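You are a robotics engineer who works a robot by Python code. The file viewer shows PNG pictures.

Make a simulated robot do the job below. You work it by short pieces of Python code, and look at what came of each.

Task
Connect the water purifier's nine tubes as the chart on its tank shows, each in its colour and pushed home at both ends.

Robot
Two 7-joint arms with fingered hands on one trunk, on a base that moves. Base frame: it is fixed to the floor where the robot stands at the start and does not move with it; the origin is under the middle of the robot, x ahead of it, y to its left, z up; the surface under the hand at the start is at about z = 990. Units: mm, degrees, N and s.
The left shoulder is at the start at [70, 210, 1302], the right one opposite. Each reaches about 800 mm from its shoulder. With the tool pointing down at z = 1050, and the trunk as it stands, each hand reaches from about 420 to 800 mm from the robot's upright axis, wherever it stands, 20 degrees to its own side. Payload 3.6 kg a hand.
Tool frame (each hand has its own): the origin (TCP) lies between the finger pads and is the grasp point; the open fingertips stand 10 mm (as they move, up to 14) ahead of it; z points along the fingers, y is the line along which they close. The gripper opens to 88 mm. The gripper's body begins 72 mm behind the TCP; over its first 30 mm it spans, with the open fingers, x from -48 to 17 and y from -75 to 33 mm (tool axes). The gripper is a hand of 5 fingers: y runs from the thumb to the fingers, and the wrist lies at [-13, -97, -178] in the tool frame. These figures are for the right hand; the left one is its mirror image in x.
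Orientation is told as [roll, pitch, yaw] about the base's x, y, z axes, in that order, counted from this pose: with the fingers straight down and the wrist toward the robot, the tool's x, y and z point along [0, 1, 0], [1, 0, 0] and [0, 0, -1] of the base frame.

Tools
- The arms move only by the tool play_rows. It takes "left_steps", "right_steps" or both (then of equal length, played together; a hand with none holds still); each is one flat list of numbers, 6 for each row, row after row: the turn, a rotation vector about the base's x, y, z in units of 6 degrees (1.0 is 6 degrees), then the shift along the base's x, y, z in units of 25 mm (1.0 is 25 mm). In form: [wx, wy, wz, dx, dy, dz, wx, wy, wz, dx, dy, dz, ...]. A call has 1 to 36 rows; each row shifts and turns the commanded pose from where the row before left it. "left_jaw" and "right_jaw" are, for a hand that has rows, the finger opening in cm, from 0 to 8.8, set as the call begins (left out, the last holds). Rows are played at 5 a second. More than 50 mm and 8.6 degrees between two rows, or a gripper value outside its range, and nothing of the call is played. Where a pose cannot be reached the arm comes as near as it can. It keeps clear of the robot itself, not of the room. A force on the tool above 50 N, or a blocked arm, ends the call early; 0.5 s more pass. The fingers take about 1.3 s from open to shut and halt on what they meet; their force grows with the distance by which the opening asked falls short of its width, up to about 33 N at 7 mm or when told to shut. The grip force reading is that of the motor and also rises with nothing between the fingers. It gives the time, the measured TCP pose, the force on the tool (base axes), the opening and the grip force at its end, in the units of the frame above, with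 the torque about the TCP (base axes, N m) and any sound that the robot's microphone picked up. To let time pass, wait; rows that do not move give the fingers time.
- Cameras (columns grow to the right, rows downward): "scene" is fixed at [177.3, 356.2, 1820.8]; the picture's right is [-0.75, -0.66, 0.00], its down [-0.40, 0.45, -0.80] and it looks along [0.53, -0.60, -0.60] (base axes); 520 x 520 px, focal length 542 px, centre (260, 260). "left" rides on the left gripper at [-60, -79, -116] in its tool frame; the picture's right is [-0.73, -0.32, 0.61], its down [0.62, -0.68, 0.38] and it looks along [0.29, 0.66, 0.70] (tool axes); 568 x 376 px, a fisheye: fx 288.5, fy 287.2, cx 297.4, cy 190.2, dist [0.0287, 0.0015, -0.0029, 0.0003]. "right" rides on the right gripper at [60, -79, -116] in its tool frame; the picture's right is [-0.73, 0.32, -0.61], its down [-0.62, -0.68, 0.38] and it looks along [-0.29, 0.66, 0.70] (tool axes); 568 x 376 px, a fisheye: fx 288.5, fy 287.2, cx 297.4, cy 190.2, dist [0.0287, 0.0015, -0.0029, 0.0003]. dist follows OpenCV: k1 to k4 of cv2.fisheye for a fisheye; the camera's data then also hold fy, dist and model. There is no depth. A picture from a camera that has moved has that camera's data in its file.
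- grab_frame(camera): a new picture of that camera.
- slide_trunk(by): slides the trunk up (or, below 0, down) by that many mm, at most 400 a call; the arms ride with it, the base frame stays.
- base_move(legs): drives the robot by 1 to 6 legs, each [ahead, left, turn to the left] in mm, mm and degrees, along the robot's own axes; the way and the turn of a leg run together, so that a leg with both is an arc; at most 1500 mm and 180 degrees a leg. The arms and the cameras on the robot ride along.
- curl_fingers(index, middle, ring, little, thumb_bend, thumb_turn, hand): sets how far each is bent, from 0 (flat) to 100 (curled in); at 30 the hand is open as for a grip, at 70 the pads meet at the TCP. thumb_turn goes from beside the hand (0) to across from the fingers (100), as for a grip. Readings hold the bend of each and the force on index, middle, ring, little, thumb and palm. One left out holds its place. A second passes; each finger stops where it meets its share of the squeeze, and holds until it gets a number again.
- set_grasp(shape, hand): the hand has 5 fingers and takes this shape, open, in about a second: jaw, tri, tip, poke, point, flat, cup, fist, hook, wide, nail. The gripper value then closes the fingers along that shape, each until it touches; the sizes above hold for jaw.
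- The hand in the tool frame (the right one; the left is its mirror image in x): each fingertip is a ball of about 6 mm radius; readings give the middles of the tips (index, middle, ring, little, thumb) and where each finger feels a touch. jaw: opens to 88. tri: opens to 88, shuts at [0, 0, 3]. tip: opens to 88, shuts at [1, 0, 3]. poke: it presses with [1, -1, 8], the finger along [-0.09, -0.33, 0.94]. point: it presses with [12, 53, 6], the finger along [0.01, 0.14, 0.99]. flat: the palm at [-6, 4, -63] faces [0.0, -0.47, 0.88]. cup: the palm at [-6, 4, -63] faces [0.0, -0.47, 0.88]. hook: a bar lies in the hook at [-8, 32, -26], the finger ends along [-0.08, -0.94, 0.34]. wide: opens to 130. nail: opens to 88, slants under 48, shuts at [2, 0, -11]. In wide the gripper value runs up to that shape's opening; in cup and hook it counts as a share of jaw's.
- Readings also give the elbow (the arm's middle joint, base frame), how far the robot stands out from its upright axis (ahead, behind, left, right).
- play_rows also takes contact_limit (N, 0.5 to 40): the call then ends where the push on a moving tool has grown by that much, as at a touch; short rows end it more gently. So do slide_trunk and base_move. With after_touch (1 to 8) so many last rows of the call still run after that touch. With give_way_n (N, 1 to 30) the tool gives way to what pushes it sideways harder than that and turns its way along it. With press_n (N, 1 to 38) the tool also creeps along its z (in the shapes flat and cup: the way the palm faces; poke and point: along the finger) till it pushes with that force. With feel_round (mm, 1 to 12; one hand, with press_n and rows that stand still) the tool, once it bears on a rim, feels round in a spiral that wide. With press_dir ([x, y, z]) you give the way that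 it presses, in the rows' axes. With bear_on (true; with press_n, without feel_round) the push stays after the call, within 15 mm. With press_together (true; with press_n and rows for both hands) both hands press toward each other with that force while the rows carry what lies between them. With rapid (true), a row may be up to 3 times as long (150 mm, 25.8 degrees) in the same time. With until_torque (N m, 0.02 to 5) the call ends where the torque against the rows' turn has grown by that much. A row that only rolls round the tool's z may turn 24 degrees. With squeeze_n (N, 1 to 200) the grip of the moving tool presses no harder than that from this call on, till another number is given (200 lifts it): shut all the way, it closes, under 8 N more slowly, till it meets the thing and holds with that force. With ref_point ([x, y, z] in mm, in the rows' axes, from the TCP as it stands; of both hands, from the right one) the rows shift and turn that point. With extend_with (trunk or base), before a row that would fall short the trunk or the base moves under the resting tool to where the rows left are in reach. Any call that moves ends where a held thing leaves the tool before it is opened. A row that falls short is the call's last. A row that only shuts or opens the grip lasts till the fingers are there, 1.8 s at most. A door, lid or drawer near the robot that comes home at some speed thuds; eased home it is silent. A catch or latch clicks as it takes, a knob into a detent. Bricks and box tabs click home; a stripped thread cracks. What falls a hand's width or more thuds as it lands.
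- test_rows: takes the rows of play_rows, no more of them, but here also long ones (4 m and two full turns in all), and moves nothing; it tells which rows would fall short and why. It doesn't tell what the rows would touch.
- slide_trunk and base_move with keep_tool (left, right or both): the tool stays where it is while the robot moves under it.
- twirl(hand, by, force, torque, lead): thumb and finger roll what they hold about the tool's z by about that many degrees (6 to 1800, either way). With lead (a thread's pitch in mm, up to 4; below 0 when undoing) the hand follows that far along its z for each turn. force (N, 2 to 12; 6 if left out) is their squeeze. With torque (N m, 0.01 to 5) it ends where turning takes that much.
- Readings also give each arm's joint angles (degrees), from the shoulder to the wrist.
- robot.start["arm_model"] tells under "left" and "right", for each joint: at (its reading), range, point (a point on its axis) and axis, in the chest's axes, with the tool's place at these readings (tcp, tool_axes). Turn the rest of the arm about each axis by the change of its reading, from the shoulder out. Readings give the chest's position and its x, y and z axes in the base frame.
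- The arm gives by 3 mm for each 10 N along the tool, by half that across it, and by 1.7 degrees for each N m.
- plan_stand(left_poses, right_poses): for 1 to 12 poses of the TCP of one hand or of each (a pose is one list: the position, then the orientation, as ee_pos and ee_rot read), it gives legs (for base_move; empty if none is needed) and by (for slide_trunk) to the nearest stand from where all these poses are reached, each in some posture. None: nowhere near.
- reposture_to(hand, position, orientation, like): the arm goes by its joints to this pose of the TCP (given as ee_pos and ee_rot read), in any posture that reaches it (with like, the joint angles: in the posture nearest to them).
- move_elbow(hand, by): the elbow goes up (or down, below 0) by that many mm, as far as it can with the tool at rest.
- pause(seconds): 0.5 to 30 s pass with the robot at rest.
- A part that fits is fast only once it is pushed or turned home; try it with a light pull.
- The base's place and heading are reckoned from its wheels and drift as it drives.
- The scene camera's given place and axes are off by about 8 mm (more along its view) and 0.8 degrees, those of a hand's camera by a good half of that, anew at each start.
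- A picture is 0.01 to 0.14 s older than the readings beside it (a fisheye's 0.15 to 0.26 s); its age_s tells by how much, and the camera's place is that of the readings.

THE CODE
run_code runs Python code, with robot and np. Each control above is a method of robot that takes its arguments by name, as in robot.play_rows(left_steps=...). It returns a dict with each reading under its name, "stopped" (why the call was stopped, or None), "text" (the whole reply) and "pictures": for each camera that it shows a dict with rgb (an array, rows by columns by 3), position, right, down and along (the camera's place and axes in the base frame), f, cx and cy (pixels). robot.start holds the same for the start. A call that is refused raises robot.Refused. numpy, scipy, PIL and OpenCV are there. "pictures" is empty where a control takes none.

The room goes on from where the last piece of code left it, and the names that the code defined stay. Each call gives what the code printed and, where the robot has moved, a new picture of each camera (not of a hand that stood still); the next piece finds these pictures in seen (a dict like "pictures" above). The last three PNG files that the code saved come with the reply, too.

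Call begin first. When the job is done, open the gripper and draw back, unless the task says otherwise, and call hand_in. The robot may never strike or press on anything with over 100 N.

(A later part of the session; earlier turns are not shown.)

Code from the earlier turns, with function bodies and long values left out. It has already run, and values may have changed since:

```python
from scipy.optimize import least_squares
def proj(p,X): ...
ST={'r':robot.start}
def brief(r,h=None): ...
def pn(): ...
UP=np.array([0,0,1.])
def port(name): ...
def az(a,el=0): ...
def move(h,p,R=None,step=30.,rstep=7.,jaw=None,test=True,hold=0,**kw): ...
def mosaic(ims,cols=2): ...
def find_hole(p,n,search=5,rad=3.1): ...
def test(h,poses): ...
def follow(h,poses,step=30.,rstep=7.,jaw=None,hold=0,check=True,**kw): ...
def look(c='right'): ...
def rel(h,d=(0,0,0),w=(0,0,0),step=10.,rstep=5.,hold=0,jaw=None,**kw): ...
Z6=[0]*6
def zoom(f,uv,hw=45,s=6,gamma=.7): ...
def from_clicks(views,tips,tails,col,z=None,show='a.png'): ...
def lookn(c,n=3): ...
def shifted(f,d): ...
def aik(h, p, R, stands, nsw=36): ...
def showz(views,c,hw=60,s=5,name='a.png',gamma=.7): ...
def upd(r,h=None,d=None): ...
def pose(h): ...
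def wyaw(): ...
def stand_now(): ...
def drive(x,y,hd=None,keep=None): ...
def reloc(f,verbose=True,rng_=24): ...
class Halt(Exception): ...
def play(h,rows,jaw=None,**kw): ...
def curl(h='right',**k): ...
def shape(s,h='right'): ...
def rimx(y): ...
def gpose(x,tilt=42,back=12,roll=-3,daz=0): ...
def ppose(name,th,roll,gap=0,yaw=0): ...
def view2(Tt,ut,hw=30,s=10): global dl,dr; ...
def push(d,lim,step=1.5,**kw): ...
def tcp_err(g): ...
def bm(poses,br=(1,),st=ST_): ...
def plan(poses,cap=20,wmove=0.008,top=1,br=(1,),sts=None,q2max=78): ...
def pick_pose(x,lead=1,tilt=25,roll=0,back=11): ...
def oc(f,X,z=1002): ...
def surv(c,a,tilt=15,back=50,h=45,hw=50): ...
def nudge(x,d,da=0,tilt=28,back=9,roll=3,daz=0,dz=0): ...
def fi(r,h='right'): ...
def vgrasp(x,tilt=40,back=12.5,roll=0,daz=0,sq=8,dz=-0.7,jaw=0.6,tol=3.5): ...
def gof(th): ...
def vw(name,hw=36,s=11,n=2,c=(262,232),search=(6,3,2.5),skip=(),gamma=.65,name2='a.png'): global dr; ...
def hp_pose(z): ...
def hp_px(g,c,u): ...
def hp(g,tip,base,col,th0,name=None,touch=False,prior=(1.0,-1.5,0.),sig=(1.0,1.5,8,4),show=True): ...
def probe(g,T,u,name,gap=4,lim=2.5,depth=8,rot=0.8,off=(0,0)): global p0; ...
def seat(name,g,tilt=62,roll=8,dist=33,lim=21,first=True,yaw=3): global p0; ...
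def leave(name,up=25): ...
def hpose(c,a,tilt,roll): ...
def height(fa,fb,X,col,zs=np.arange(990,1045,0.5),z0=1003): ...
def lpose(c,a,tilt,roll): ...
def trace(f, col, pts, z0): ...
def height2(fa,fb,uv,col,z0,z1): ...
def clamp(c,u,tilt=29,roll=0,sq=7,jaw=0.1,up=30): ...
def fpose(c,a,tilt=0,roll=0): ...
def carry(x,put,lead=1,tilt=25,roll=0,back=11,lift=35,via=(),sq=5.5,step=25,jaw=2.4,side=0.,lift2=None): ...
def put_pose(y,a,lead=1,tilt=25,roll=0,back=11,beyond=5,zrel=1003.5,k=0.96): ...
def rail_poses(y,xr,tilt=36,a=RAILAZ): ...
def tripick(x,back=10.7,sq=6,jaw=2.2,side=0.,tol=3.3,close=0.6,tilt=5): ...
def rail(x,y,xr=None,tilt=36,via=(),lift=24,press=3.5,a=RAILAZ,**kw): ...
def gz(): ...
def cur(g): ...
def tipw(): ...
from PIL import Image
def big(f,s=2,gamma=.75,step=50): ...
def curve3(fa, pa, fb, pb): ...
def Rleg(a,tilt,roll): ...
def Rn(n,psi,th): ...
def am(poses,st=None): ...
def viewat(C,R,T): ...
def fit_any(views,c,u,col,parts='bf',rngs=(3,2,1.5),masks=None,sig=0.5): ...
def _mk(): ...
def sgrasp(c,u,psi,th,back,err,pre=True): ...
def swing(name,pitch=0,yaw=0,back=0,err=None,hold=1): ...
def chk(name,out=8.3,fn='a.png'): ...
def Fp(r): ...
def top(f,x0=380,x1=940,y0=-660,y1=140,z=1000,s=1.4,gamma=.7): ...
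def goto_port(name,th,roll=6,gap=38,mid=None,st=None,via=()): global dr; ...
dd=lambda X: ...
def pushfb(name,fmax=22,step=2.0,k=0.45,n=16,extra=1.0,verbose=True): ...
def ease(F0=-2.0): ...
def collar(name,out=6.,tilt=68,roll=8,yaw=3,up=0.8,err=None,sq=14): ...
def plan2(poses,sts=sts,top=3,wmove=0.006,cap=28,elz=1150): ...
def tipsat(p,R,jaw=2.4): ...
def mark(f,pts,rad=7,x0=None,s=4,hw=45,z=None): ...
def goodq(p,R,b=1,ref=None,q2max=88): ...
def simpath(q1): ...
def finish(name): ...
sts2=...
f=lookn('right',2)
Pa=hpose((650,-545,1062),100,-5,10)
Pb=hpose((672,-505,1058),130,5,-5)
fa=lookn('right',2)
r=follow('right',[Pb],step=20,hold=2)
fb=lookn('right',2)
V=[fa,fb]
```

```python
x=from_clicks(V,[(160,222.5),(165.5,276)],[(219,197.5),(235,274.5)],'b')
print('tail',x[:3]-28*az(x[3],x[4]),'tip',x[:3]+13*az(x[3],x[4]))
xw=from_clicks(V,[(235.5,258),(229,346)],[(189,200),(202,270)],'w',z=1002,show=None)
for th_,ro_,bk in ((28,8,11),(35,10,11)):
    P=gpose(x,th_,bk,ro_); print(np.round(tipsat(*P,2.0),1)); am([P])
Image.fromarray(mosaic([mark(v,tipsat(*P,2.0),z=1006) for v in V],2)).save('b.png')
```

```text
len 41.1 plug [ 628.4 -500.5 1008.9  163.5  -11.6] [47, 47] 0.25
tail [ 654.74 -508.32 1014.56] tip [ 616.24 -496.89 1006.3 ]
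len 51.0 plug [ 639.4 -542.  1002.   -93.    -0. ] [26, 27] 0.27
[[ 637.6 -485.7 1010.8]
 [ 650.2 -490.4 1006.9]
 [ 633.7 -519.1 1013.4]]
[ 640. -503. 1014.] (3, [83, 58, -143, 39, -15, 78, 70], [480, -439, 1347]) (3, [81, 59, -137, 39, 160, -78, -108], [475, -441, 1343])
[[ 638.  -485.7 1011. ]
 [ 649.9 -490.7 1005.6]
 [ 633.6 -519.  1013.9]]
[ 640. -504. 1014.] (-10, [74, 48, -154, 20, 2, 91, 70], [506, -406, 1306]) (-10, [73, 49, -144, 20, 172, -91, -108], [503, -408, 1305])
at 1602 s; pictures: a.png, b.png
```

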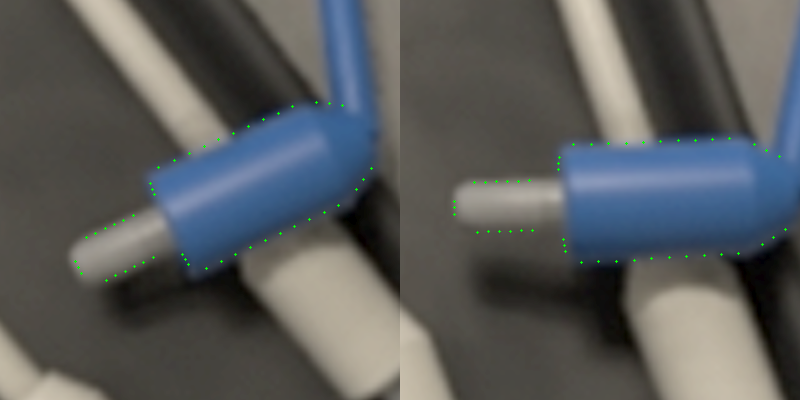

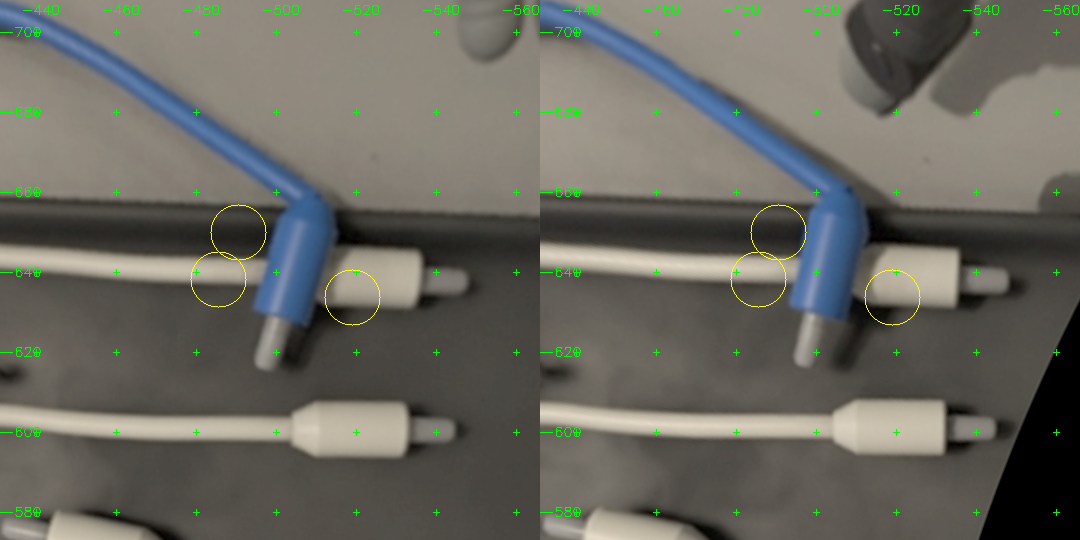

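```python
P1=gpose(x,8,7,9); am([P1]); tail_new=np.array([632,-470.]); a_new=150
xn=np.r_[tail_new+28*az(a_new,-15)[:2],1005.5,a_new,-15]; P2=gpose(xn,8,7,9); am([P2]); print(xn.round(1))
for th_ in (32,38): am([gpose(np.r_[xn[:2],1003,a_new,-22],th_,13,6)])
print(test('right',[(P1[0]+UP*25,P1[1]),P1,P2]))
```

```text
[ 635. -502. 1013.] (26, [79, 80, -116, 70, -43, 55, 74], [383, -486, 1364]) (26, [79, 80, -116, 70, 137, -55, -106], [383, -486, 1364])
[ 614. -459. 1010.] (44, [10, 89, -45, 92, -59, 37, 99], [331, -495, 1370]) (43, [10, 89, -45, 92, 121, -37, -81], [331, -495, 1370])
[ 608.6 -456.5 1005.5  150.   -15. ]
[ 620. -463. 1011.] (25, [77, 79, -114, 72, -40, 56, 93], [384, -485, 1361]) (24, [77, 79, -114, 72, 140, -56, -87], [384, -485, 1361])
[ 620. -463. 1011.] (18, [78, 75, -118, 65, -35, 63, 93], [405, -478, 1356]) (18, [78, 75, -118, 65, 145, -63, -87], [405, -478, 1356])
True
at 1602 s; pictures: scene
```

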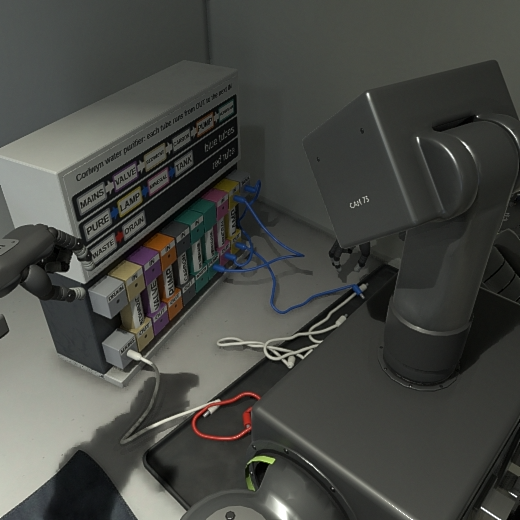

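```python
play('right',[Z6],squeeze_n=200); shape('tip'); play('right',[Z6]*2,jaw=2.2)
r=follow('right',[(P1[0]+UP*28,P1[1]),(P1[0]+UP*11,P1[1])],hold=1,step=20)
r=move('right',P1[0]-UP*0.5,P1[1],step=2,contact_limit=2,test=False); print(round(pose('right')[0][2]-P1[0][2],1)); fi(r); f0=look()
r=play('right',[Z6]*6,jaw=0,squeeze_n=5.5); fi(r); f1=look()
if r['right_finger forces'][4]>1.5 and r['right_opening']>4:
    r=follow('right',[(P1[0]+UP*7,P1[1]),(P2[0]+UP*10,P2[1]),(P2[0]+UP*4,P2[1])],step=10,check=False)
    r=move('right',P2[0]+UP*0.5,P2[1],step=2,contact_limit=2,test=False); fi(r); f2=look()
    r=play('right',[Z6]*3,jaw=2.4,squeeze_n=200); r=rel('right',(0,0,30),step=8)
    Image.fromarray(mosaic([zoom(v,(280,235),55,4,.65) for v in (f0,f1,f2)],3)).save('b.png')
    r=follow('right',[hpose((630,-505,1060),100,-5,10)],step=20,hold=2); fa=lookn('right',2)
    r=follow('right',[hpose((655,-478,1058),135,5,-5)],step=20,hold=2); fb=lookn('right',2); V=[fa,fb]
    showz(V,np.array([615,-460,1008.]),hw=50,s=6)
```

```text
-0.6
t 1608.6 open 20.7 ff [0.1, 0.0, 0.1] tips [[0.3, 17.7, 3.3], [-7.4, -2.6, -39.7], [-0.5, -17.9, 3.4]] F [-0.4, 0.2, 1.5] touch [] 
t 1610.5 open 6.8 ff [6.3, 0.0, 6.0] tips [[-0.1, 10.9, 4.2], [-7.0, -2.6, -48.0], [-0.1, -11.4, 2.8]] F [0.06, 0.1, 0.12] touch [[0.1, 6.9, 3.6], [-0.9, -7.0, 4.3]] 
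t 1613.3 open 6.7 ff [6.1, 0.0, 6.9] tips [[-0.9, 10.3, 4.5], [-7.4, -1.6, -48.6], [-0.4, -11.5, 3.5]] F [1.4, -1.2, 1.1] touch [[0.1, 6.9, 4.0], [-1.1, -7.2, 4.1]]
at 1620 s; pictures: scene, right, b.png, a.png
```

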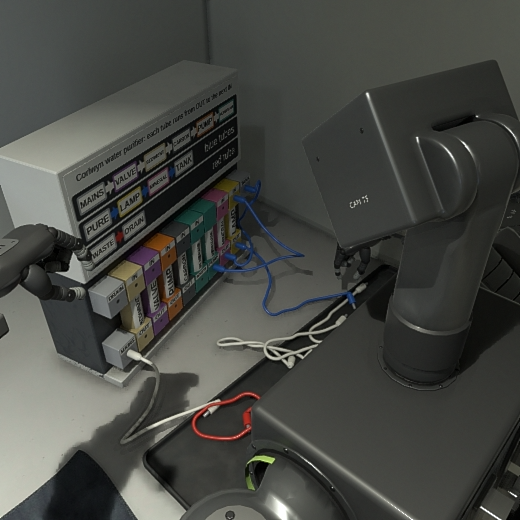

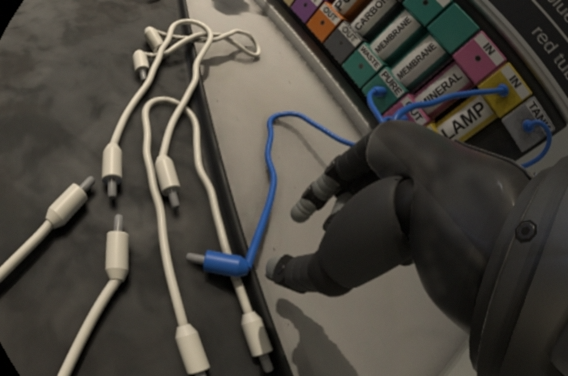

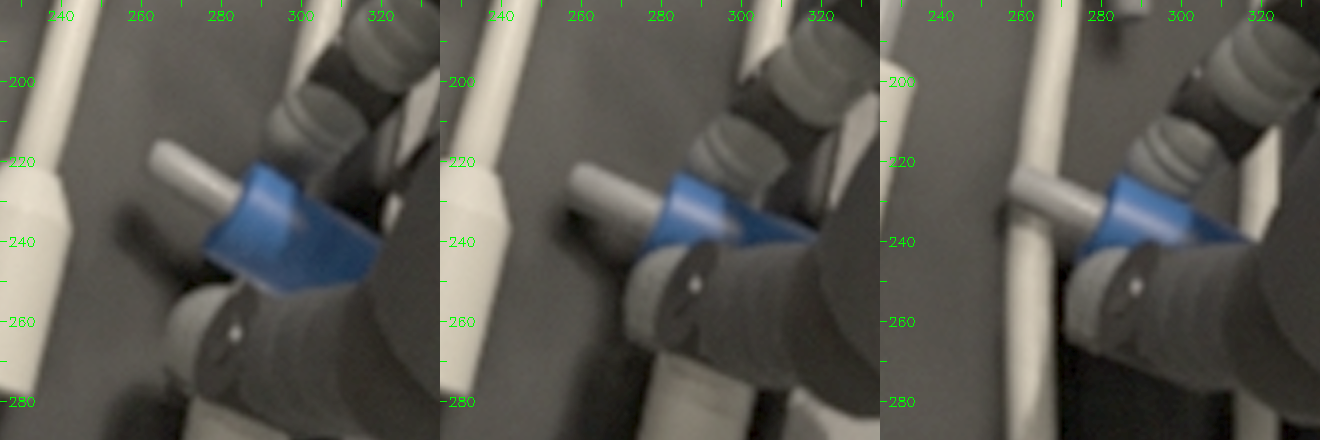

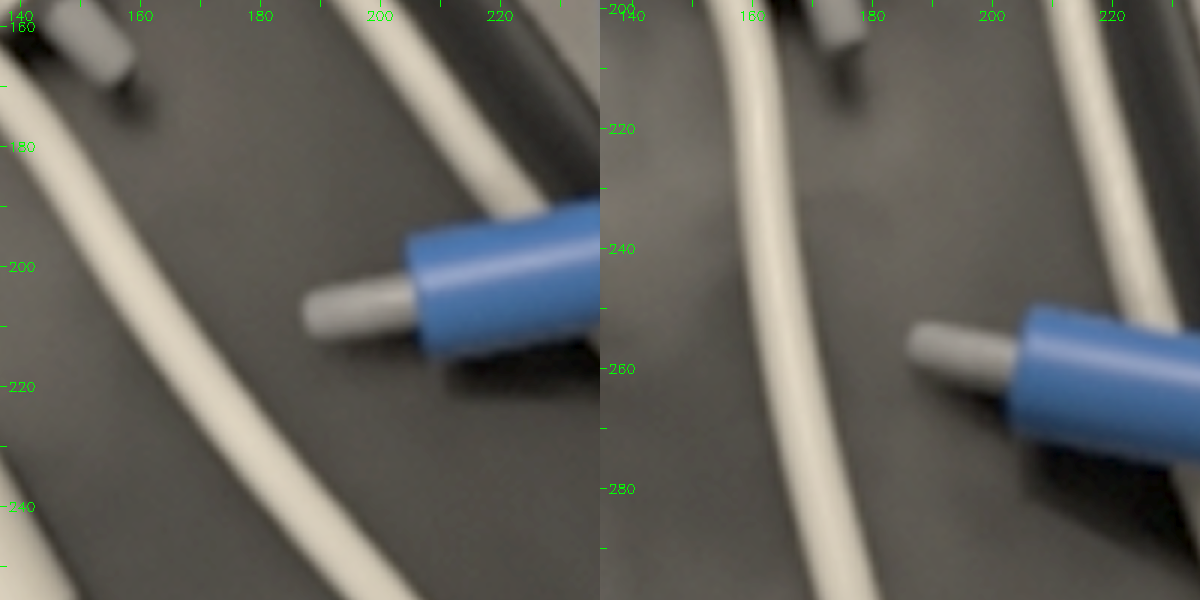

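```python
x=from_clicks(V,[(187,208),(186,255.5)],[(251,195),(251.5,267)],'b')
print('tail',x[:3]-28*az(x[3],x[4]),'tip',x[:3]+13*az(x[3],x[4]))
P=gpose(x,5,10.3,-6); print(np.round(tipsat(*P,2.1),1)); am([P])
for t_ in (36,48): am(rail_poses(-435,657,t_,88)[2:])
im=top(V[0],610,700,-520,-400,1006,6); im2=top(V[1],610,700,-520,-400,1006,6)
Image.fromarray(mosaic([im,im2],2)).save('b.png')
```

```text
len 43.7 plug [ 627.7 -467.6 1002.8  147.8  -25.6] [47, 47] 0.3
tail [ 649.09 -481.05 1014.9 ] tip [ 617.79 -461.36  997.2 ]
[[ 638.3 -454.4 1006.4]
 [ 649.5 -461.3 1011.3]
 [ 627.2 -487.3 1005.7]]
[ 635. -472. 1010.] (34, [-32, 68, 12, 86, -59, 44, 76], [274, -477, 1286]) (34, [-32, 68, 12, 86, 121, -44, -104], [274, -477, 1286])
[ 657. -437. 1016.] (48, [54, 84, -99, 79, -2, 32, 118], [351, -491, 1354]) (38, [-17, 67, -1, 79, 125, -43, -29], [299, -472, 1270])
[ 657. -437. 1016.] (34, [25, 79, -67, 67, -1, 47, 122], [354, -484, 1318]) (26, [-8, 63, -5, 67, 135, -55, -35], [314, -461, 1247])
at 1620 s; pictures: a.png, b.png
```

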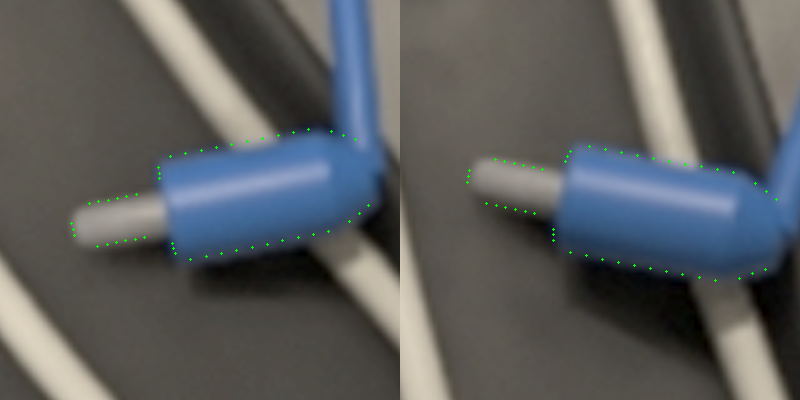

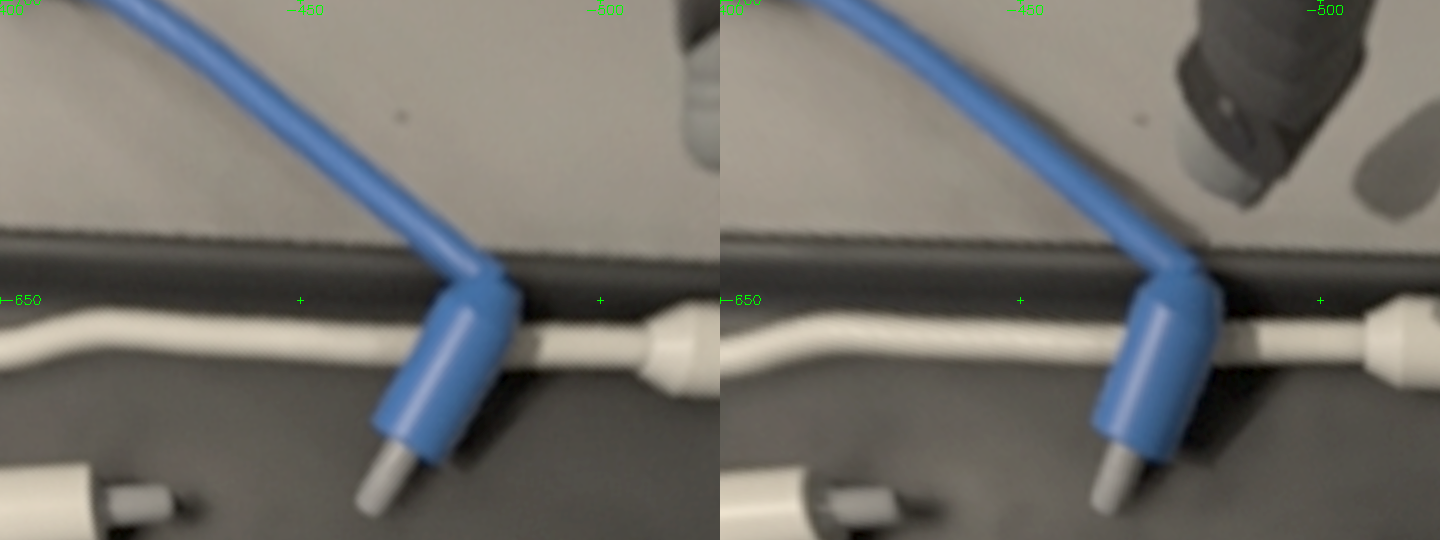

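```python
for th_,ro_,daz_ in ((30,-13,0),(27,-10,0),(30,-13,-8),(33,-16,-5)):
    P=gpose(x,th_,9.5,ro_,daz_); print(th_,ro_,np.round(tipsat(*P,2.0),1).tolist(),(P[0]+P[1]@[-13,-97,-178]).round()); am([P])
```

```text
30 -13 [[635.9, -454.7, 1010.7], [648.5, -460.7, 1009.8], [627.8, -486.6, 1003.6]] [ 599. -601. 1163.]
[ 635. -473. 1010.] (14, [75, 73, -125, 56, -6, 67, 59], [409, -476, 1347]) (11, [42, 75, -75, 56, 153, -69, -111], [382, -478, 1318])
27 -10 [[636.4, -454.5, 1009.6], [648.8, -461.0, 1009.4], [627.4, -486.6, 1004.3]] [ 592. -590. 1170.]
[ 635. -473. 1010.] (21, [69, 78, -112, 63, -16, 60, 64], [386, -483, 1349]) (16, [32, 78, -63, 63, 148, -63, -108], [365, -483, 1322])
30 -13 [[638.3, -455.0, 1010.7], [649.9, -462.7, 1009.8], [625.8, -485.5, 1003.6]] [ 581. -595. 1163.]
[ 635. -473. 1010.] (22, [73, 78, -120, 63, -7, 59, 64], [387, -483, 1352]) (17, [16, 76, -43, 63, 145, -64, -102], [352, -482, 1307])
33 -16 [[636.9, -455.0, 1011.8], [649.1, -461.7, 1010.2], [627.0, -486.0, 1002.8]] [ 595. -609. 1156.]
[ 635. -473. 1010.] (11, [74, 72, -127, 53, 0, 70, 59], [414, -473, 1342]) (9, [38, 74, -70, 53, 154, -72, -110], [383, -475, 1308])
at 1620 s; pictures: none, as the robot has not moved
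```

```python
def vgrasp2(P,jaw=2.0,sq=7,dz=-0.8,tol=1.8,close=0.6,up=26):
    p,R=P
    if not test('right',[(p+UP*up,R),(p,R)]): raise RuntimeError('pick not reachable')
    if ST['r']['right_shape']!='tri': play('right',[Z6],squeeze_n=200); shape('tri')
    r=follow('right',[(p+UP*up,R)],hold=2,jaw=jaw,check=False); r=move('right',p+UP*12,R,hold=1,test=False)
    r=move('right',p+UP*dz,R,step=2,contact_limit=2.0,test=False); d=pose('right')[0][2]-p[2]; print('z-want',round(d,1),'out',r['stands out']); fi(r); f0=look()
    if d>tol: Image.fromarray(zoom(f0,(280,235),55,6,.65)).save('a.png'); raise Halt('touched too high')
    r=play('right',[Z6]*7,jaw=close,squeeze_n=sq); fi(r); f1=look()
    r=rel('right',UP*25,step=6,hold=1); fi(r); f2=look()
    Image.fromarray(mosaic([zoom(v,(280,235),45,5,.65) for v in (f0,f1,f2)],3)).save('a.png'); return r
r=vgrasp2(gpose(x,30,9.8,-12))
```

```text
z-want -0.9 out [457.0, 267.0, 561.0, 680.0]
t 1625.6 open 19.9 ff [0.1, 0.1, 0.1] tips [[6.6, 16.1, 3.0], [-6.7, 16.7, 2.7], [0.1, -16.9, 2.9]] F [-0.1, 0.0, -0.2] touch [] 
t 1627.6 open 10.9 ff [2.6, 2.7, 5.7] tips [[7.3, 11.2, 3.2], [-7.5, 12.3, 2.6], [0.4, -10.3, 1.5]] F [0.07, 0.26, 0.38] touch [[6.0, 6.7, 4.3], [-6.8, 7.5, 3.7], [-0.3, -6.4, 2.8]] 
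t 1629.1 open 10.9 ff [2.5, 2.9, 5.7] tips [[7.3, 11.2, 3.2], [-7.5, 12.3, 2.6], [0.4, -10.3, 1.5]] F [0.7, 0.0, -0.2] touch [[6.5, 6.4, 5.6], [-7.3, 8.8, 3.0], [0.0, -5.7, 2.2]]
at 1629 s; pictures: scene, right, a.png
```

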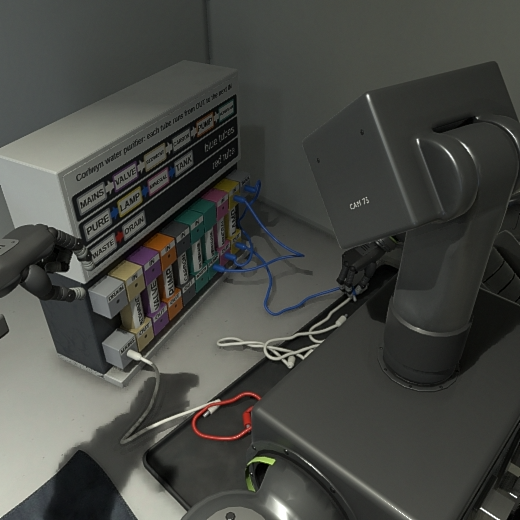

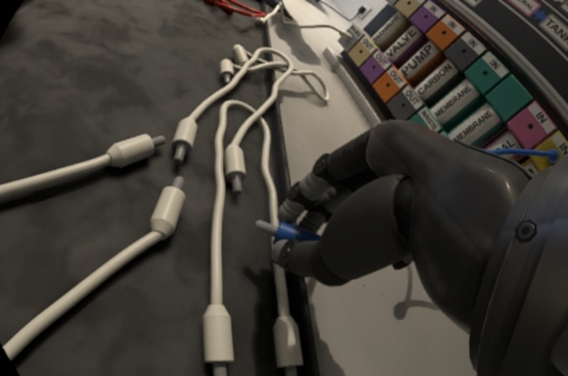

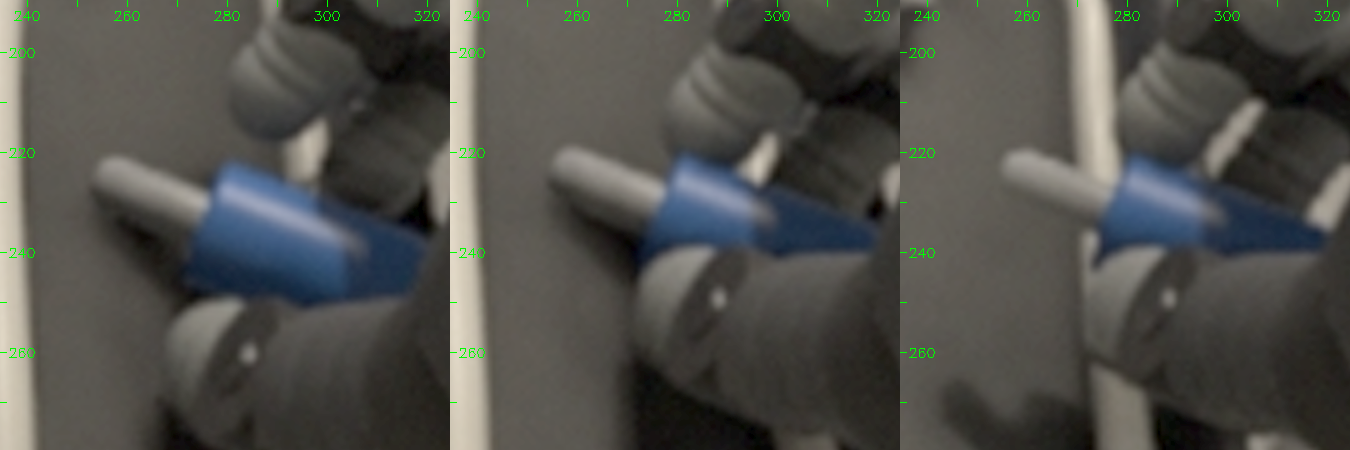

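```python
PP=[hpose((645,-445,1100),122,12,-8),hpose((680,-400,1170),85,25,-12),hpose((760,-385,1195),45,30,-5)]
PU=[ppose('U7',30,6,38),ppose('U7',34,6,5),collar('U7',8)]
am(PP+PU); print(test('right',PP+PU[:2])); s=plan2(PP[2:]+PU)
```

```text
[ 645. -446. 1103.] (42, [-16, 103, -25, 89, -6, 39, 93], [347, -490, 1440]) (26, [-36, 76, 25, 89, 123, -55, -54], [291, -490, 1323])
[ 679. -401. 1173.] (32, [2, 114, -41, 112, 45, 11, 81], [324, -477, 1497]) (32, [44, 104, -69, 112, 128, -13, -11], [281, -494, 1431])
[ 759. -386. 1198.] (25, [14, 85, -21, 116, -139, 53, -82], [342, -493, 1358]) (28, [59, 88, -68, 116, 41, -50, 103], [345, -494, 1379])
[ 864. -370. 1191.] (18, [108, 56, -123, 90, -123, 63, -43], [494, -428, 1434]) (18, [108, 56, -123, 90, 57, -63, 137], [494, -428, 1434])
[ 896. -362. 1191.] (21, [107, 51, -126, 84, -123, 58, -40], [514, -410, 1437]) (21, [107, 51, -126, 84, 57, -58, 140], [514, -410, 1437])
[ 876. -367. 1191.] (-3, [36, -18, 42, 100, 167, 51, -123], [497, -115, 1161]) (25, [24, 2, 21, 100, -12, -56, 86], [456, -208, 1121])
True
stand [140.  80.   0.] margin 28 now 18 [[69, 73, -72, 86, 54, -43, 80], [41, 18, 8, 66, -7, -43, 99]]
stand [200. 100. -15.] margin 28 now 18 [[84, 59, -91, 85, 57, -40, 81], [49, 26, -34, 66, 3, -43, 126]]
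stand [160. 120.   0.] margin 29 now 18 [[57, 76, -58, 84, 60, -42, 70], [42, 44, -27, 67, 8, -41, 129]]
at 1629 s; pictures: scene
```

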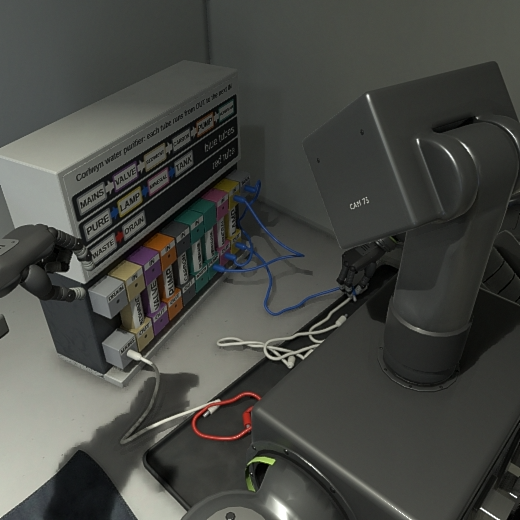

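```python
g=goto_port('U7',30,mid=PP,st=[(165,90,0)],via=[hpose((825,-380,1192),20,30,4)])
```

```text
t 1634.2 open 12.1 ff [1.3, 2.8, 4.0] tips [[8.0, 11.1, 3.5], [-7.5, 12.3, 2.6], [0.4, -10.3, 1.5]] F [0.7, -1.5, 0.2] touch [[5.4, 7.0, 5.8], [-6.6, 7.7, 2.9], [-0.2, -6.0, 3.1]] 
base [ 166.6   89.1   -0.5 1390.2] None
t 1637.3 open 11.6 ff [1.3, 2.8, 3.7] tips [[7.7, 10.9, 3.3], [-7.5, 12.3, 2.6], [0.4, -10.3, 1.5]] F [0.3, 0.5, -0.9] touch [[5.7, 6.8, 5.0], [-7.2, 7.8, 3.2], [-1.9, -4.7, 3.3]] 
reg right [-1.36 -0.   -0.91  0.03 -0.02 -0.3 ] {'L3': 0.04, 'L4': 0.04, 'L5': 0.02, 'U4': 0.17, 'U5': 0.08, 'U7': 0.03}
t 1639.6 open 11.6 ff [1.0, 2.9, 3.5] tips [[8.1, 9.6, 1.5], [-7.5, 12.4, 2.9], [-0.1, -8.8, 1.3]] F [-0.09, -0.6, -0.32] touch [[5.9, 7.1, 5.1], [-6.8, 8.5, 2.8], [-1.4, -5.0, 2.9]] 
right pos [840.0, -396.4, 1190.8] rot [30.2, 6.0, -79.0] F [0.1, 0.6, -0.6] open 11.6 grip 5.0 q [-65.9, 144.3, 23.7, 60.5, 92.1, -35.7, 120.4] elbow [457.2, -301.9, 1469.4]
stopped None base [158.6, 86.8, -2.5] out [719.0, 267.0, 562.0, 509.0] chest [162.4, 87.5, 1390.8]
register: too few 1
hole px [207.8 203.8]
at 1640 s; pictures: scene, right, left, a.png
```

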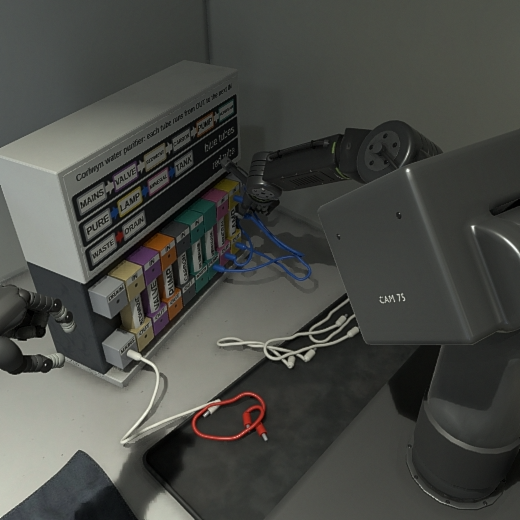

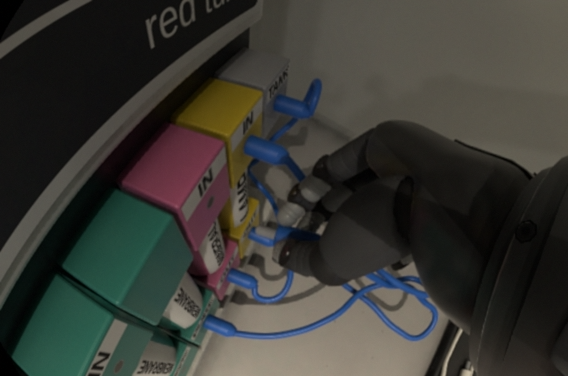

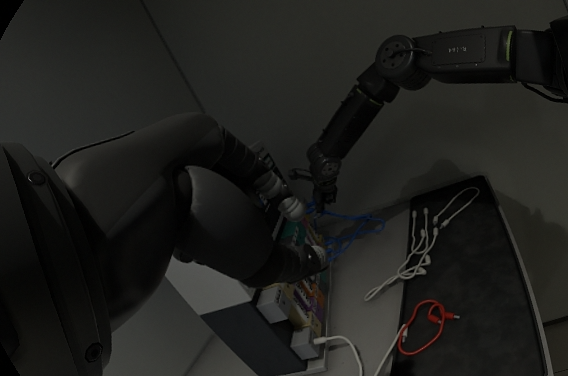

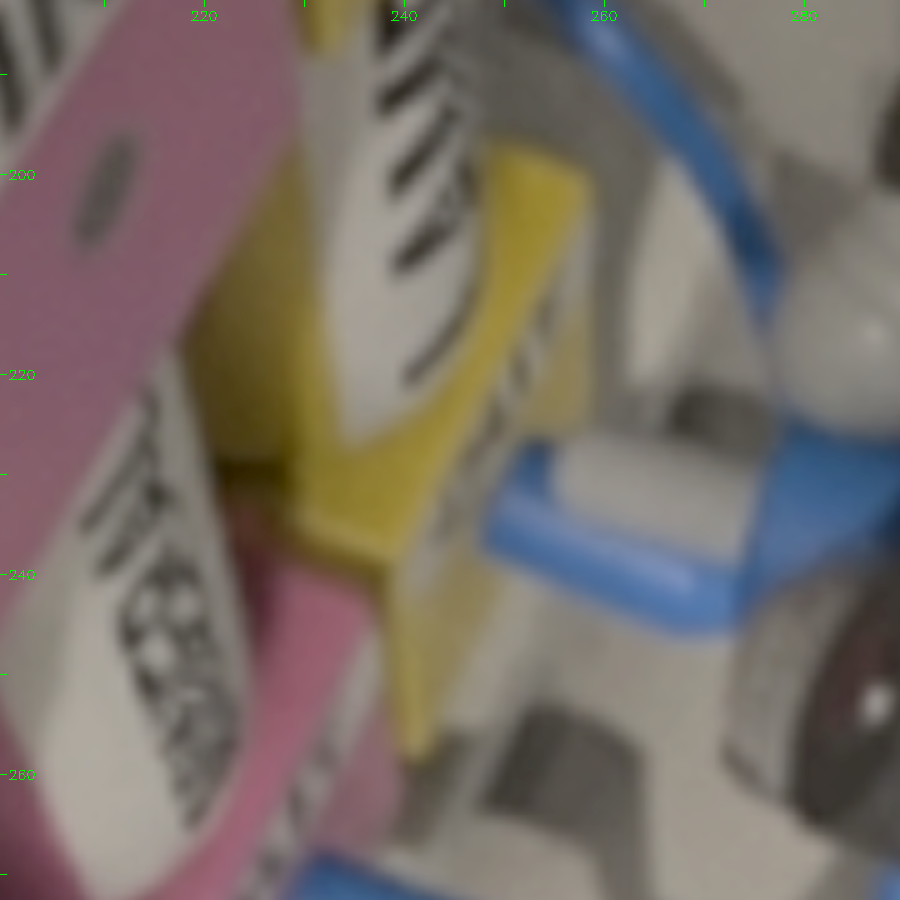

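```python
r=upd(robot.move_elbow(hand='right',by=-160)); brief(r,'right'); fi(r)
def reg1(f,name,uv=None,d0=np.zeros(3)):
    d0=np.array(d0,float)[:3]
    if uv is None:
        h=find_hole(shifted(f,np.r_[d0,0,0,0]),name,5); uv=h[2]; print('hole',np.round(uv,1),round(h[0],2))
    s=least_squares(lambda y:np.r_[(proj(shifted(f,np.r_[y,0,0,0]),port(name))[0]-uv)/0.2,(y-d0)/2],d0); print('reg1',s.x.round(2))
    return shifted(f,np.r_[s.x,0,0,0]),np.r_[s.x,0,0,0]
f=lookn('right',2); g,dr=reg1(f,'U7'); Image.fromarray(zoom(g,(245,222),45,10,.65)).save('a.png')
```

```text
right pos [840.4, -395.9, 1190.6] rot [30.3, 5.8, -78.9] F [0.2, 0.2, -0.4] open 11.6 grip 5.0 q [-65.9, 144.3, 23.7, 60.5, 92.1, -35.7, 120.5] elbow [457.2, -301.9, 1469.4]
stopped None base [158.6, 86.8, -2.5] out [719.0, 267.0, 562.0, 509.0] chest [164.0, 88.3, 1389.2]
t 1640.2 open 11.6 ff [0.9, 3.0, 3.5] tips [[8.1, 9.6, 1.5], [-7.5, 12.4, 2.9], [-0.1, -8.8, 1.3]] F [0.2, 0.2, -0.4] touch [[5.8, 7.2, 4.9], [-7.1, 8.1, 3.4], [-1.0, -5.9, 3.5]] 
hole [210.1 201.8] 0.93
reg1 [ 0.49  1.24 -0.23]
at 1640 s; pictures: scene, a.png
```

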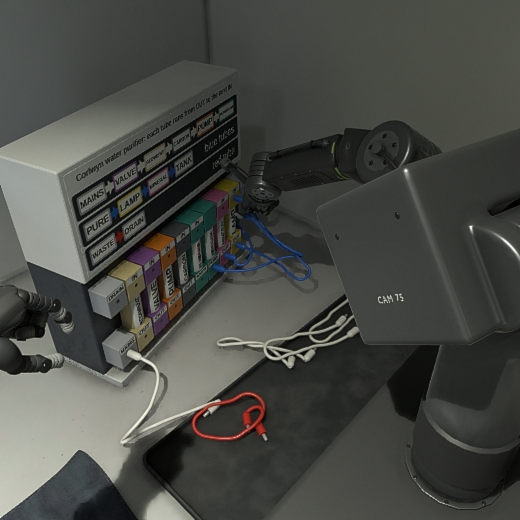

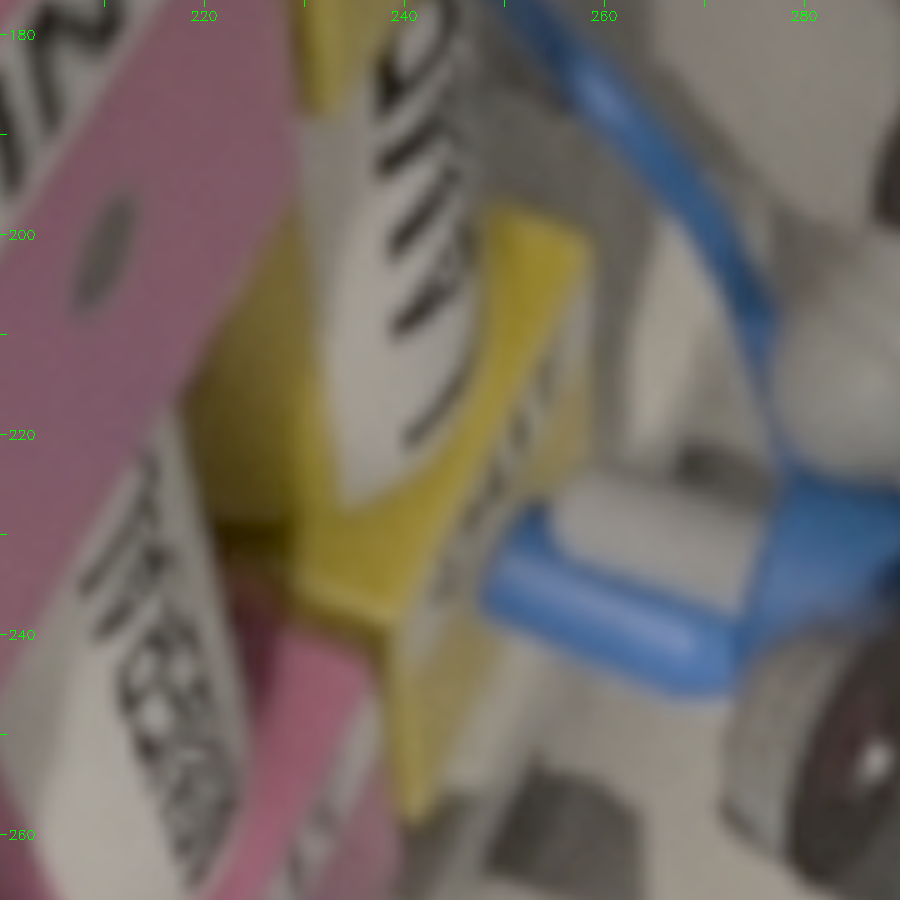

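```python
T,u=hp(g,(254.8,227.6),(275.3,233.6),'w',30,'U7',sig=(1.2,1.5,6,6))
p_,R_=pose('right'); print(test('right',[(p_+pn()*40,R_)])); print(test('right',[collar('U7',8)]))
def branch(p,R,st):
    q,M,el=aik('right',p,R,[st],72); k=np.where(M[0,:,1]>0)[0]
    return [(q[0,j,1].round().astype(int).tolist(),round(M[0,j,1]),round(el[0,j,2])) for j in k[::2]]
for st in ([215,60,0,1390],[235,30,0,1390]): print(st,branch(p_,R_,st))
```

```text
front,ey,ev,th,yaw [ 8.4  1.  -3.4 34.  -3.2] cost 0.8 nE 0 apex [254.8 227.6] base [275.3 233.6]
tip rel port (n,r,up): [-28.73  -1.79  -5.71] axis az/el err [ 3.6 -3.3]
TEST: right hand would fall short: row 1 (row 1: joint 1, 2 at its end (1 is at the shoulder); short by 37.0 mm and 0.0 degrees; another posture of the arm reaches the last pose; with extend_with the robot looks for a place from which the rows are in reach)
False
TEST: right hand would fall short: row 4, 5 (row 4: joint 1, 7 at its end (1 is at the shoulder); short by 3.0 mm and 7.0 degrees; another posture of the arm reaches the last pose; with extend_with the robot looks for a place from which the rows are in reach)
False
[215, 60, 0, 1390] [([84, 59, -90, 81, 49, -68, 121], 13, 1373), ([73, 58, -72, 81, 43, -73, 116], 8, 1344), ([62, 55, -56, 81, 37, -77, 110], 4, 1315), ([55, 51, -42, 81, 30, -80, 105], 1, 1287), ([51, -2, 35, 81, -33, -79, 48], 2, 1218), ([55, -7, 43, 81, -39, -75, 42], 6, 1234), ([60, -11, 52, 81, -45, -71, 37], 10, 1254), ([66, -15, 61, 81, -51, -66, 33], 8, 1278), ([72, -17, 70, 81, -56, -61, 28], 6, 1305), ([78, -19, 80, 81, -62, -55, 24], 4, 1333), ([85, -20, 90, 81, -67, -49, 20], 3, 1363), ([91, -19, 100, 81, -72, -43, 17], 4, 1392), ([98, -17, 110, 81, -77, -37, 15], 6, 1421), ([104, -15, 119, 81, -83, -30, 13], 8, 1448), ([109, -11, 128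, 81, -90, -23, 12], 12, 1473), ([114, -7, 137, 81, -99, -17, 13], 10, 1495), ([118, -2, 145, 81, -114, -11, 21], 2, 1513), ([-55, 143, 15, 81, 78, -36, 141], 4, 1510), ([-58, 137, 25, 81, 73, -42, 138], 8, 1492), ([-63, 132, 36, 81, 68, -48, 135], 3, 1470), ([111, 53, -131, 81, 62, -54, 131], 16, 1445), ([102, 56, -116, 81, 57, -60, 127], 21, 1417), ([90, 58, -99, 81, 51, -65, 123], 16, 1388)]
[235, 30, 0, 1390] [([88, 60, -96, 90, 48, -71, 128], 10, 1383), ([75, 60, -76, 90, 43, -76, 123], 5, 1350), ([62, 57, -59, 90, 37, -81, 117], 0, 1318), ([53, -13, 43, 90, -41, -78, 41], 3, 1224), ([58, -18, 52, 90, -47, -73, 35], 5, 1247), ([64, -22, 61, 90, -52, -67, 30], 1, 1274), ([107, -20, 123, 90, -78, -28, 7], 3, 1463), ([113, -16, 132, 90, -83, -21, 4], 7, 1490), ([118, -11, 140, 90, -88, -14, 2], 7, 1513), ([-51, 146, 12, 90, 73, -37, 151], 1, 1531), ([-54, 139, 21, 90, 69, -43, 148], 8, 1512), ([-58, 133, 31, 90, 65, -50, 144], 8, 1488), ([116, 52, -137, 90, 60, -56, 140], 10, 1461), ([107, 57, -122, 90, 56, -62, 135], 19, 1431), ([95, 60, -105, 90, 51, -68, 131], 13, 1399)]
at 1640 s; pictures: scene, b.png
```

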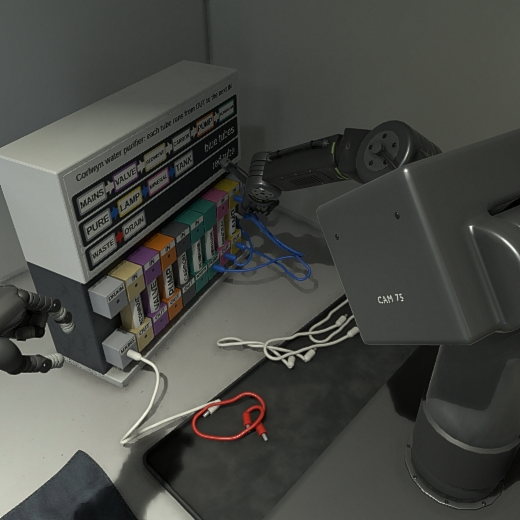

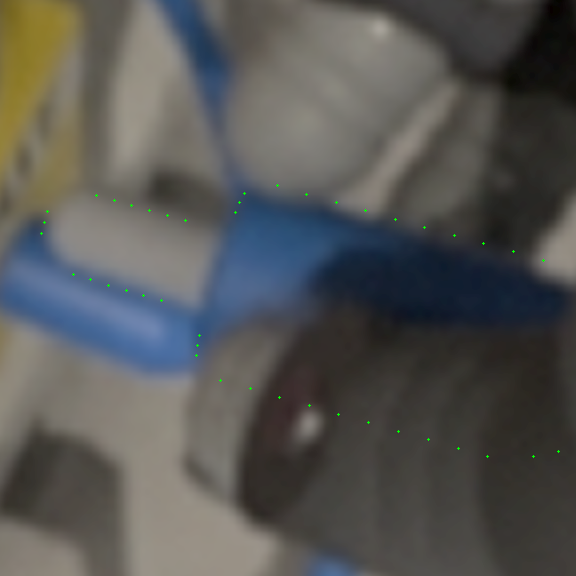

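```python
def branch(p,R,st):
    q,M,el=aik('right',p,R,[st],72); k=np.where((M[0,:,1]>-3)&(q[0,:,1,1]>30))[0]; k=k[np.argsort(-el[0,k,2])]
    return [(q[0,j,1].round().astype(int).tolist(),round(el[0,j,2])) for j in k[::2]]
for st,d_,a_,ro_ in (([232,40,0,1390],90,13,6),([200,110,12,1390],80,20,0),([200,130,15,1390],60,13,6)):
    P=hpose(gz()-pn()*d_,a_,30,ro_); print(st,d_,branch(*P,st),'\n')
```

```text
[232, 40, 0, 1390] 90 [([-37, 148, -8, 108, 56, -28, 173], 1579), ([-37, 140, -2, 108, 57, -35, 164], 1562), ([-37, 132, 4, 108, 57, -42, 157], 1540), ([-39, 124, 12, 108, 56, -49, 151], 1513), ([-43, 117, 21, 108, 54, -56, 145], 1481), ([-53, 110, 37, 108, 52, -62, 139], 1446), ([107, 75, -118, 108, 48, -69, 133], 1409), ([75, 77, -80, 108, 45, -75, 127], 1370), ([47, 73, -48, 108, 40, -80, 121], 1331)] 

[200, 110, 12, 1390] 80 [([142, 34, 144, 99, 0, -14, -136], 1570), ([139, 31, 142, 99, -11, -15, -120], 1569), ([-28, 134, -29, 99, 37, -20, 173], 1558), ([-22, 127, -27, 99, 45, -25, 157], 1543), ([-16, 120, -25, 99, 49, -31, 146], 1523), ([-10, 114, -24, 99, 50, -37, 137], 1498), ([-1, 107, -26, 99, 50, -43, 129], 1468), ([15, 101, -35, 99, 49, -49, 122], 1436), ([58, 96, -70, 99, 47, -54, 115], 1401), ([126, 97, -132, 99, 44, -60, 109], 1365), ([-28, 77, 29, 99, 41, -65, 102], 1329), ([-16, 70, 25, 99, 37, -70, 96], 1294), ([-8, 63, 24, 99, 33, -74, 89], 1261), ([-2, 57, 26, 99, 28, -78, 82], 1232), ([4, 50, 28, 99, 23, -82, 75], 1206)] 

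[200, 130, 15, 1390] 60 [([141, 36, 141, 91, 6, -3, -133], 1559), ([138, 34, 139, 91, -42, -5, -81], 1558), ([135, 31, 137, 91, -60, -8, -59], 1555), ([-26, 129, -30, 91, 71, -18, 145], 1545), ([-20, 123, -28, 91, 70, -25, 138], 1530), ([-14, 117, -26, 91, 68, -32, 133], 1510), ([-6, 111, -26, 91, 65, -39, 128], 1485), ([4, 105, -28, 91, 62, -45, 123], 1457), ([23, 99, -40, 91, 58, -51, 118], 1426), ([75, 95, -84, 91, 54, -58, 113], 1394), ([-46, 82, 44, 91, 50, -63, 108], 1360), ([-24, 76, 29, 91, 45, -69, 102], 1327), ([-12, 70, 26, 91, 40, -74, 97], 1295), ([-5, 64, 26, 91, 35, -78, 91], 1266), ([2, 58, 27, 91, 29, -82, 85], 1239)]
at 1640 s; pictures: none, as the robot has not moved
```

```python
def upb(p,R,st):
    q,M,el=aik('right',p,R,[st],72); m=M[0,:,1].copy(); m[(q[0,:,1,1]<88)]=-50; j=m.argmax(); return round(m[j]),q[0,j,1].round().astype(int).tolist()
for st in ([232,40,0,1390],[200,110,12,1390],[200,130,18,1390],[200,150,25,1390],[200,110,25,1390]):
    print(st,[upb(*P,st) for P in (pose('right'),ppose('U7',33,6,5),collar('U7',8,tilt=62))])
```

```text
[232, 40, 0, 1390] [(10, [-56, 135, 26, 88, 68, -46, 143]), (6, [-60, 140, 26, 80, 71, -42, 144]), (8, [-58, 136, 16, 98, 18, -47, -148])]
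[200, 110, 12, 1390] [(24, [-42, 123, 3, 79, 76, -35, 131]), (16, [-50, 130, 3, 72, 84, -28, 131]), (22, [-44, 120, -4, 89, 10, -34, -146])]
[200, 130, 18, 1390] [(39, [-23, 108, -8, 79, 70, -40, 122]), (28, [-38, 115, -1, 73, 76, -33, 125]), (32, [-28, 115, -24, 89, 3, -31, -140])]
[200, 150, 25, 1390] [(41, [19, 105, -48, 78, 70, -40, 115]), (43, [1, 102, -30, 71, 71, -38, 115]), (35, [-3, 112, -52, 87, -5, -27, -134])]
[200, 110, 25, 1390] [(39, [11, 108, -42, 86, 66, -42, 126]), (41, [-4, 106, -26, 79, 66, -40, 126]), (32, [-4, 113, -48, 94, 1, -34, -140])]
at 1640 s; pictures: none, as the robot has not moved
```

```python
g=goto_port('U7',32,gap=34,mid=[(pose('right')[0]-pn()*50,pose('right')[1])],st=[(198,138,22)])
f=lookn('right',2); g,dr=reg1(f,'U7'); Image.fromarray(zoom(g,(245,222),45,10,.65)).save('a.png')
```

```text
t 1641.5 open 11.6 ff [0.8, 2.9, 3.4] tips [[8.1, 9.6, 1.5], [-7.5, 12.4, 2.9], [1.3, -8.1, 1.6]] F [-0.6, -0.1, 0.8] touch [[5.3, 7.1, 5.2], [-7.0, 8.4, 3.6], [-1.3, -4.7, 3.3]] 
base [ 200.5  140.7   22.  1389.4] None
t 1645.5 open 8.6 ff [0.4, 3.0, 2.9] tips [[6.6, 10.6, 2.5], [-7.5, 12.4, 2.9], [-0.2, -9.0, 1.7]] F [0.0, -0.4, 0.4] touch [[4.4, 5.6, 6.2], [-6.9, 7.7, 4.3], [-0.9, -5.0, 3.9]] 
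reg right [ 3.06  6.4   1.06 -0.05  0.06  0.7 ] {'L5': 0.01, 'U5': 0.02, 'U7': 0.02}
t 1647.0 open 9.0 ff [0.4, 3.7, 3.8] tips [[6.6, 9.0, 1.9], [-7.5, 11.0, 3.3], [-0.2, -9.0, 1.7]] F [0.27, -0.28, 0.16] touch [[4.5, 6.1, 6.4], [-7.2, 7.6, 3.1], [-1.5, -3.5, 3.1]] 
right pos [840.7, -402.1, 1191.0] rot [31.9, 6.2, -79.1] F [0.4, -0.3, 0.1] open 9.0 grip 4.6 q [-3.4, 108.8, -31.2, 80.0, 71.2, -35.4, 122.5] elbow [455.9, -305.7, 1474.1]
stopped None base [193.6, 135.0, 20.2] out [457.0, 267.0, 561.0, 770.0] chest [193.5, 133.7, 1389.4]
register: too few 1
hole px [214.6 207.8]
hole [216.2 208.2] 0.94
reg1 [0.78 0.43 0.24]
at 1648 s; pictures: scene, right, left, a.png
```

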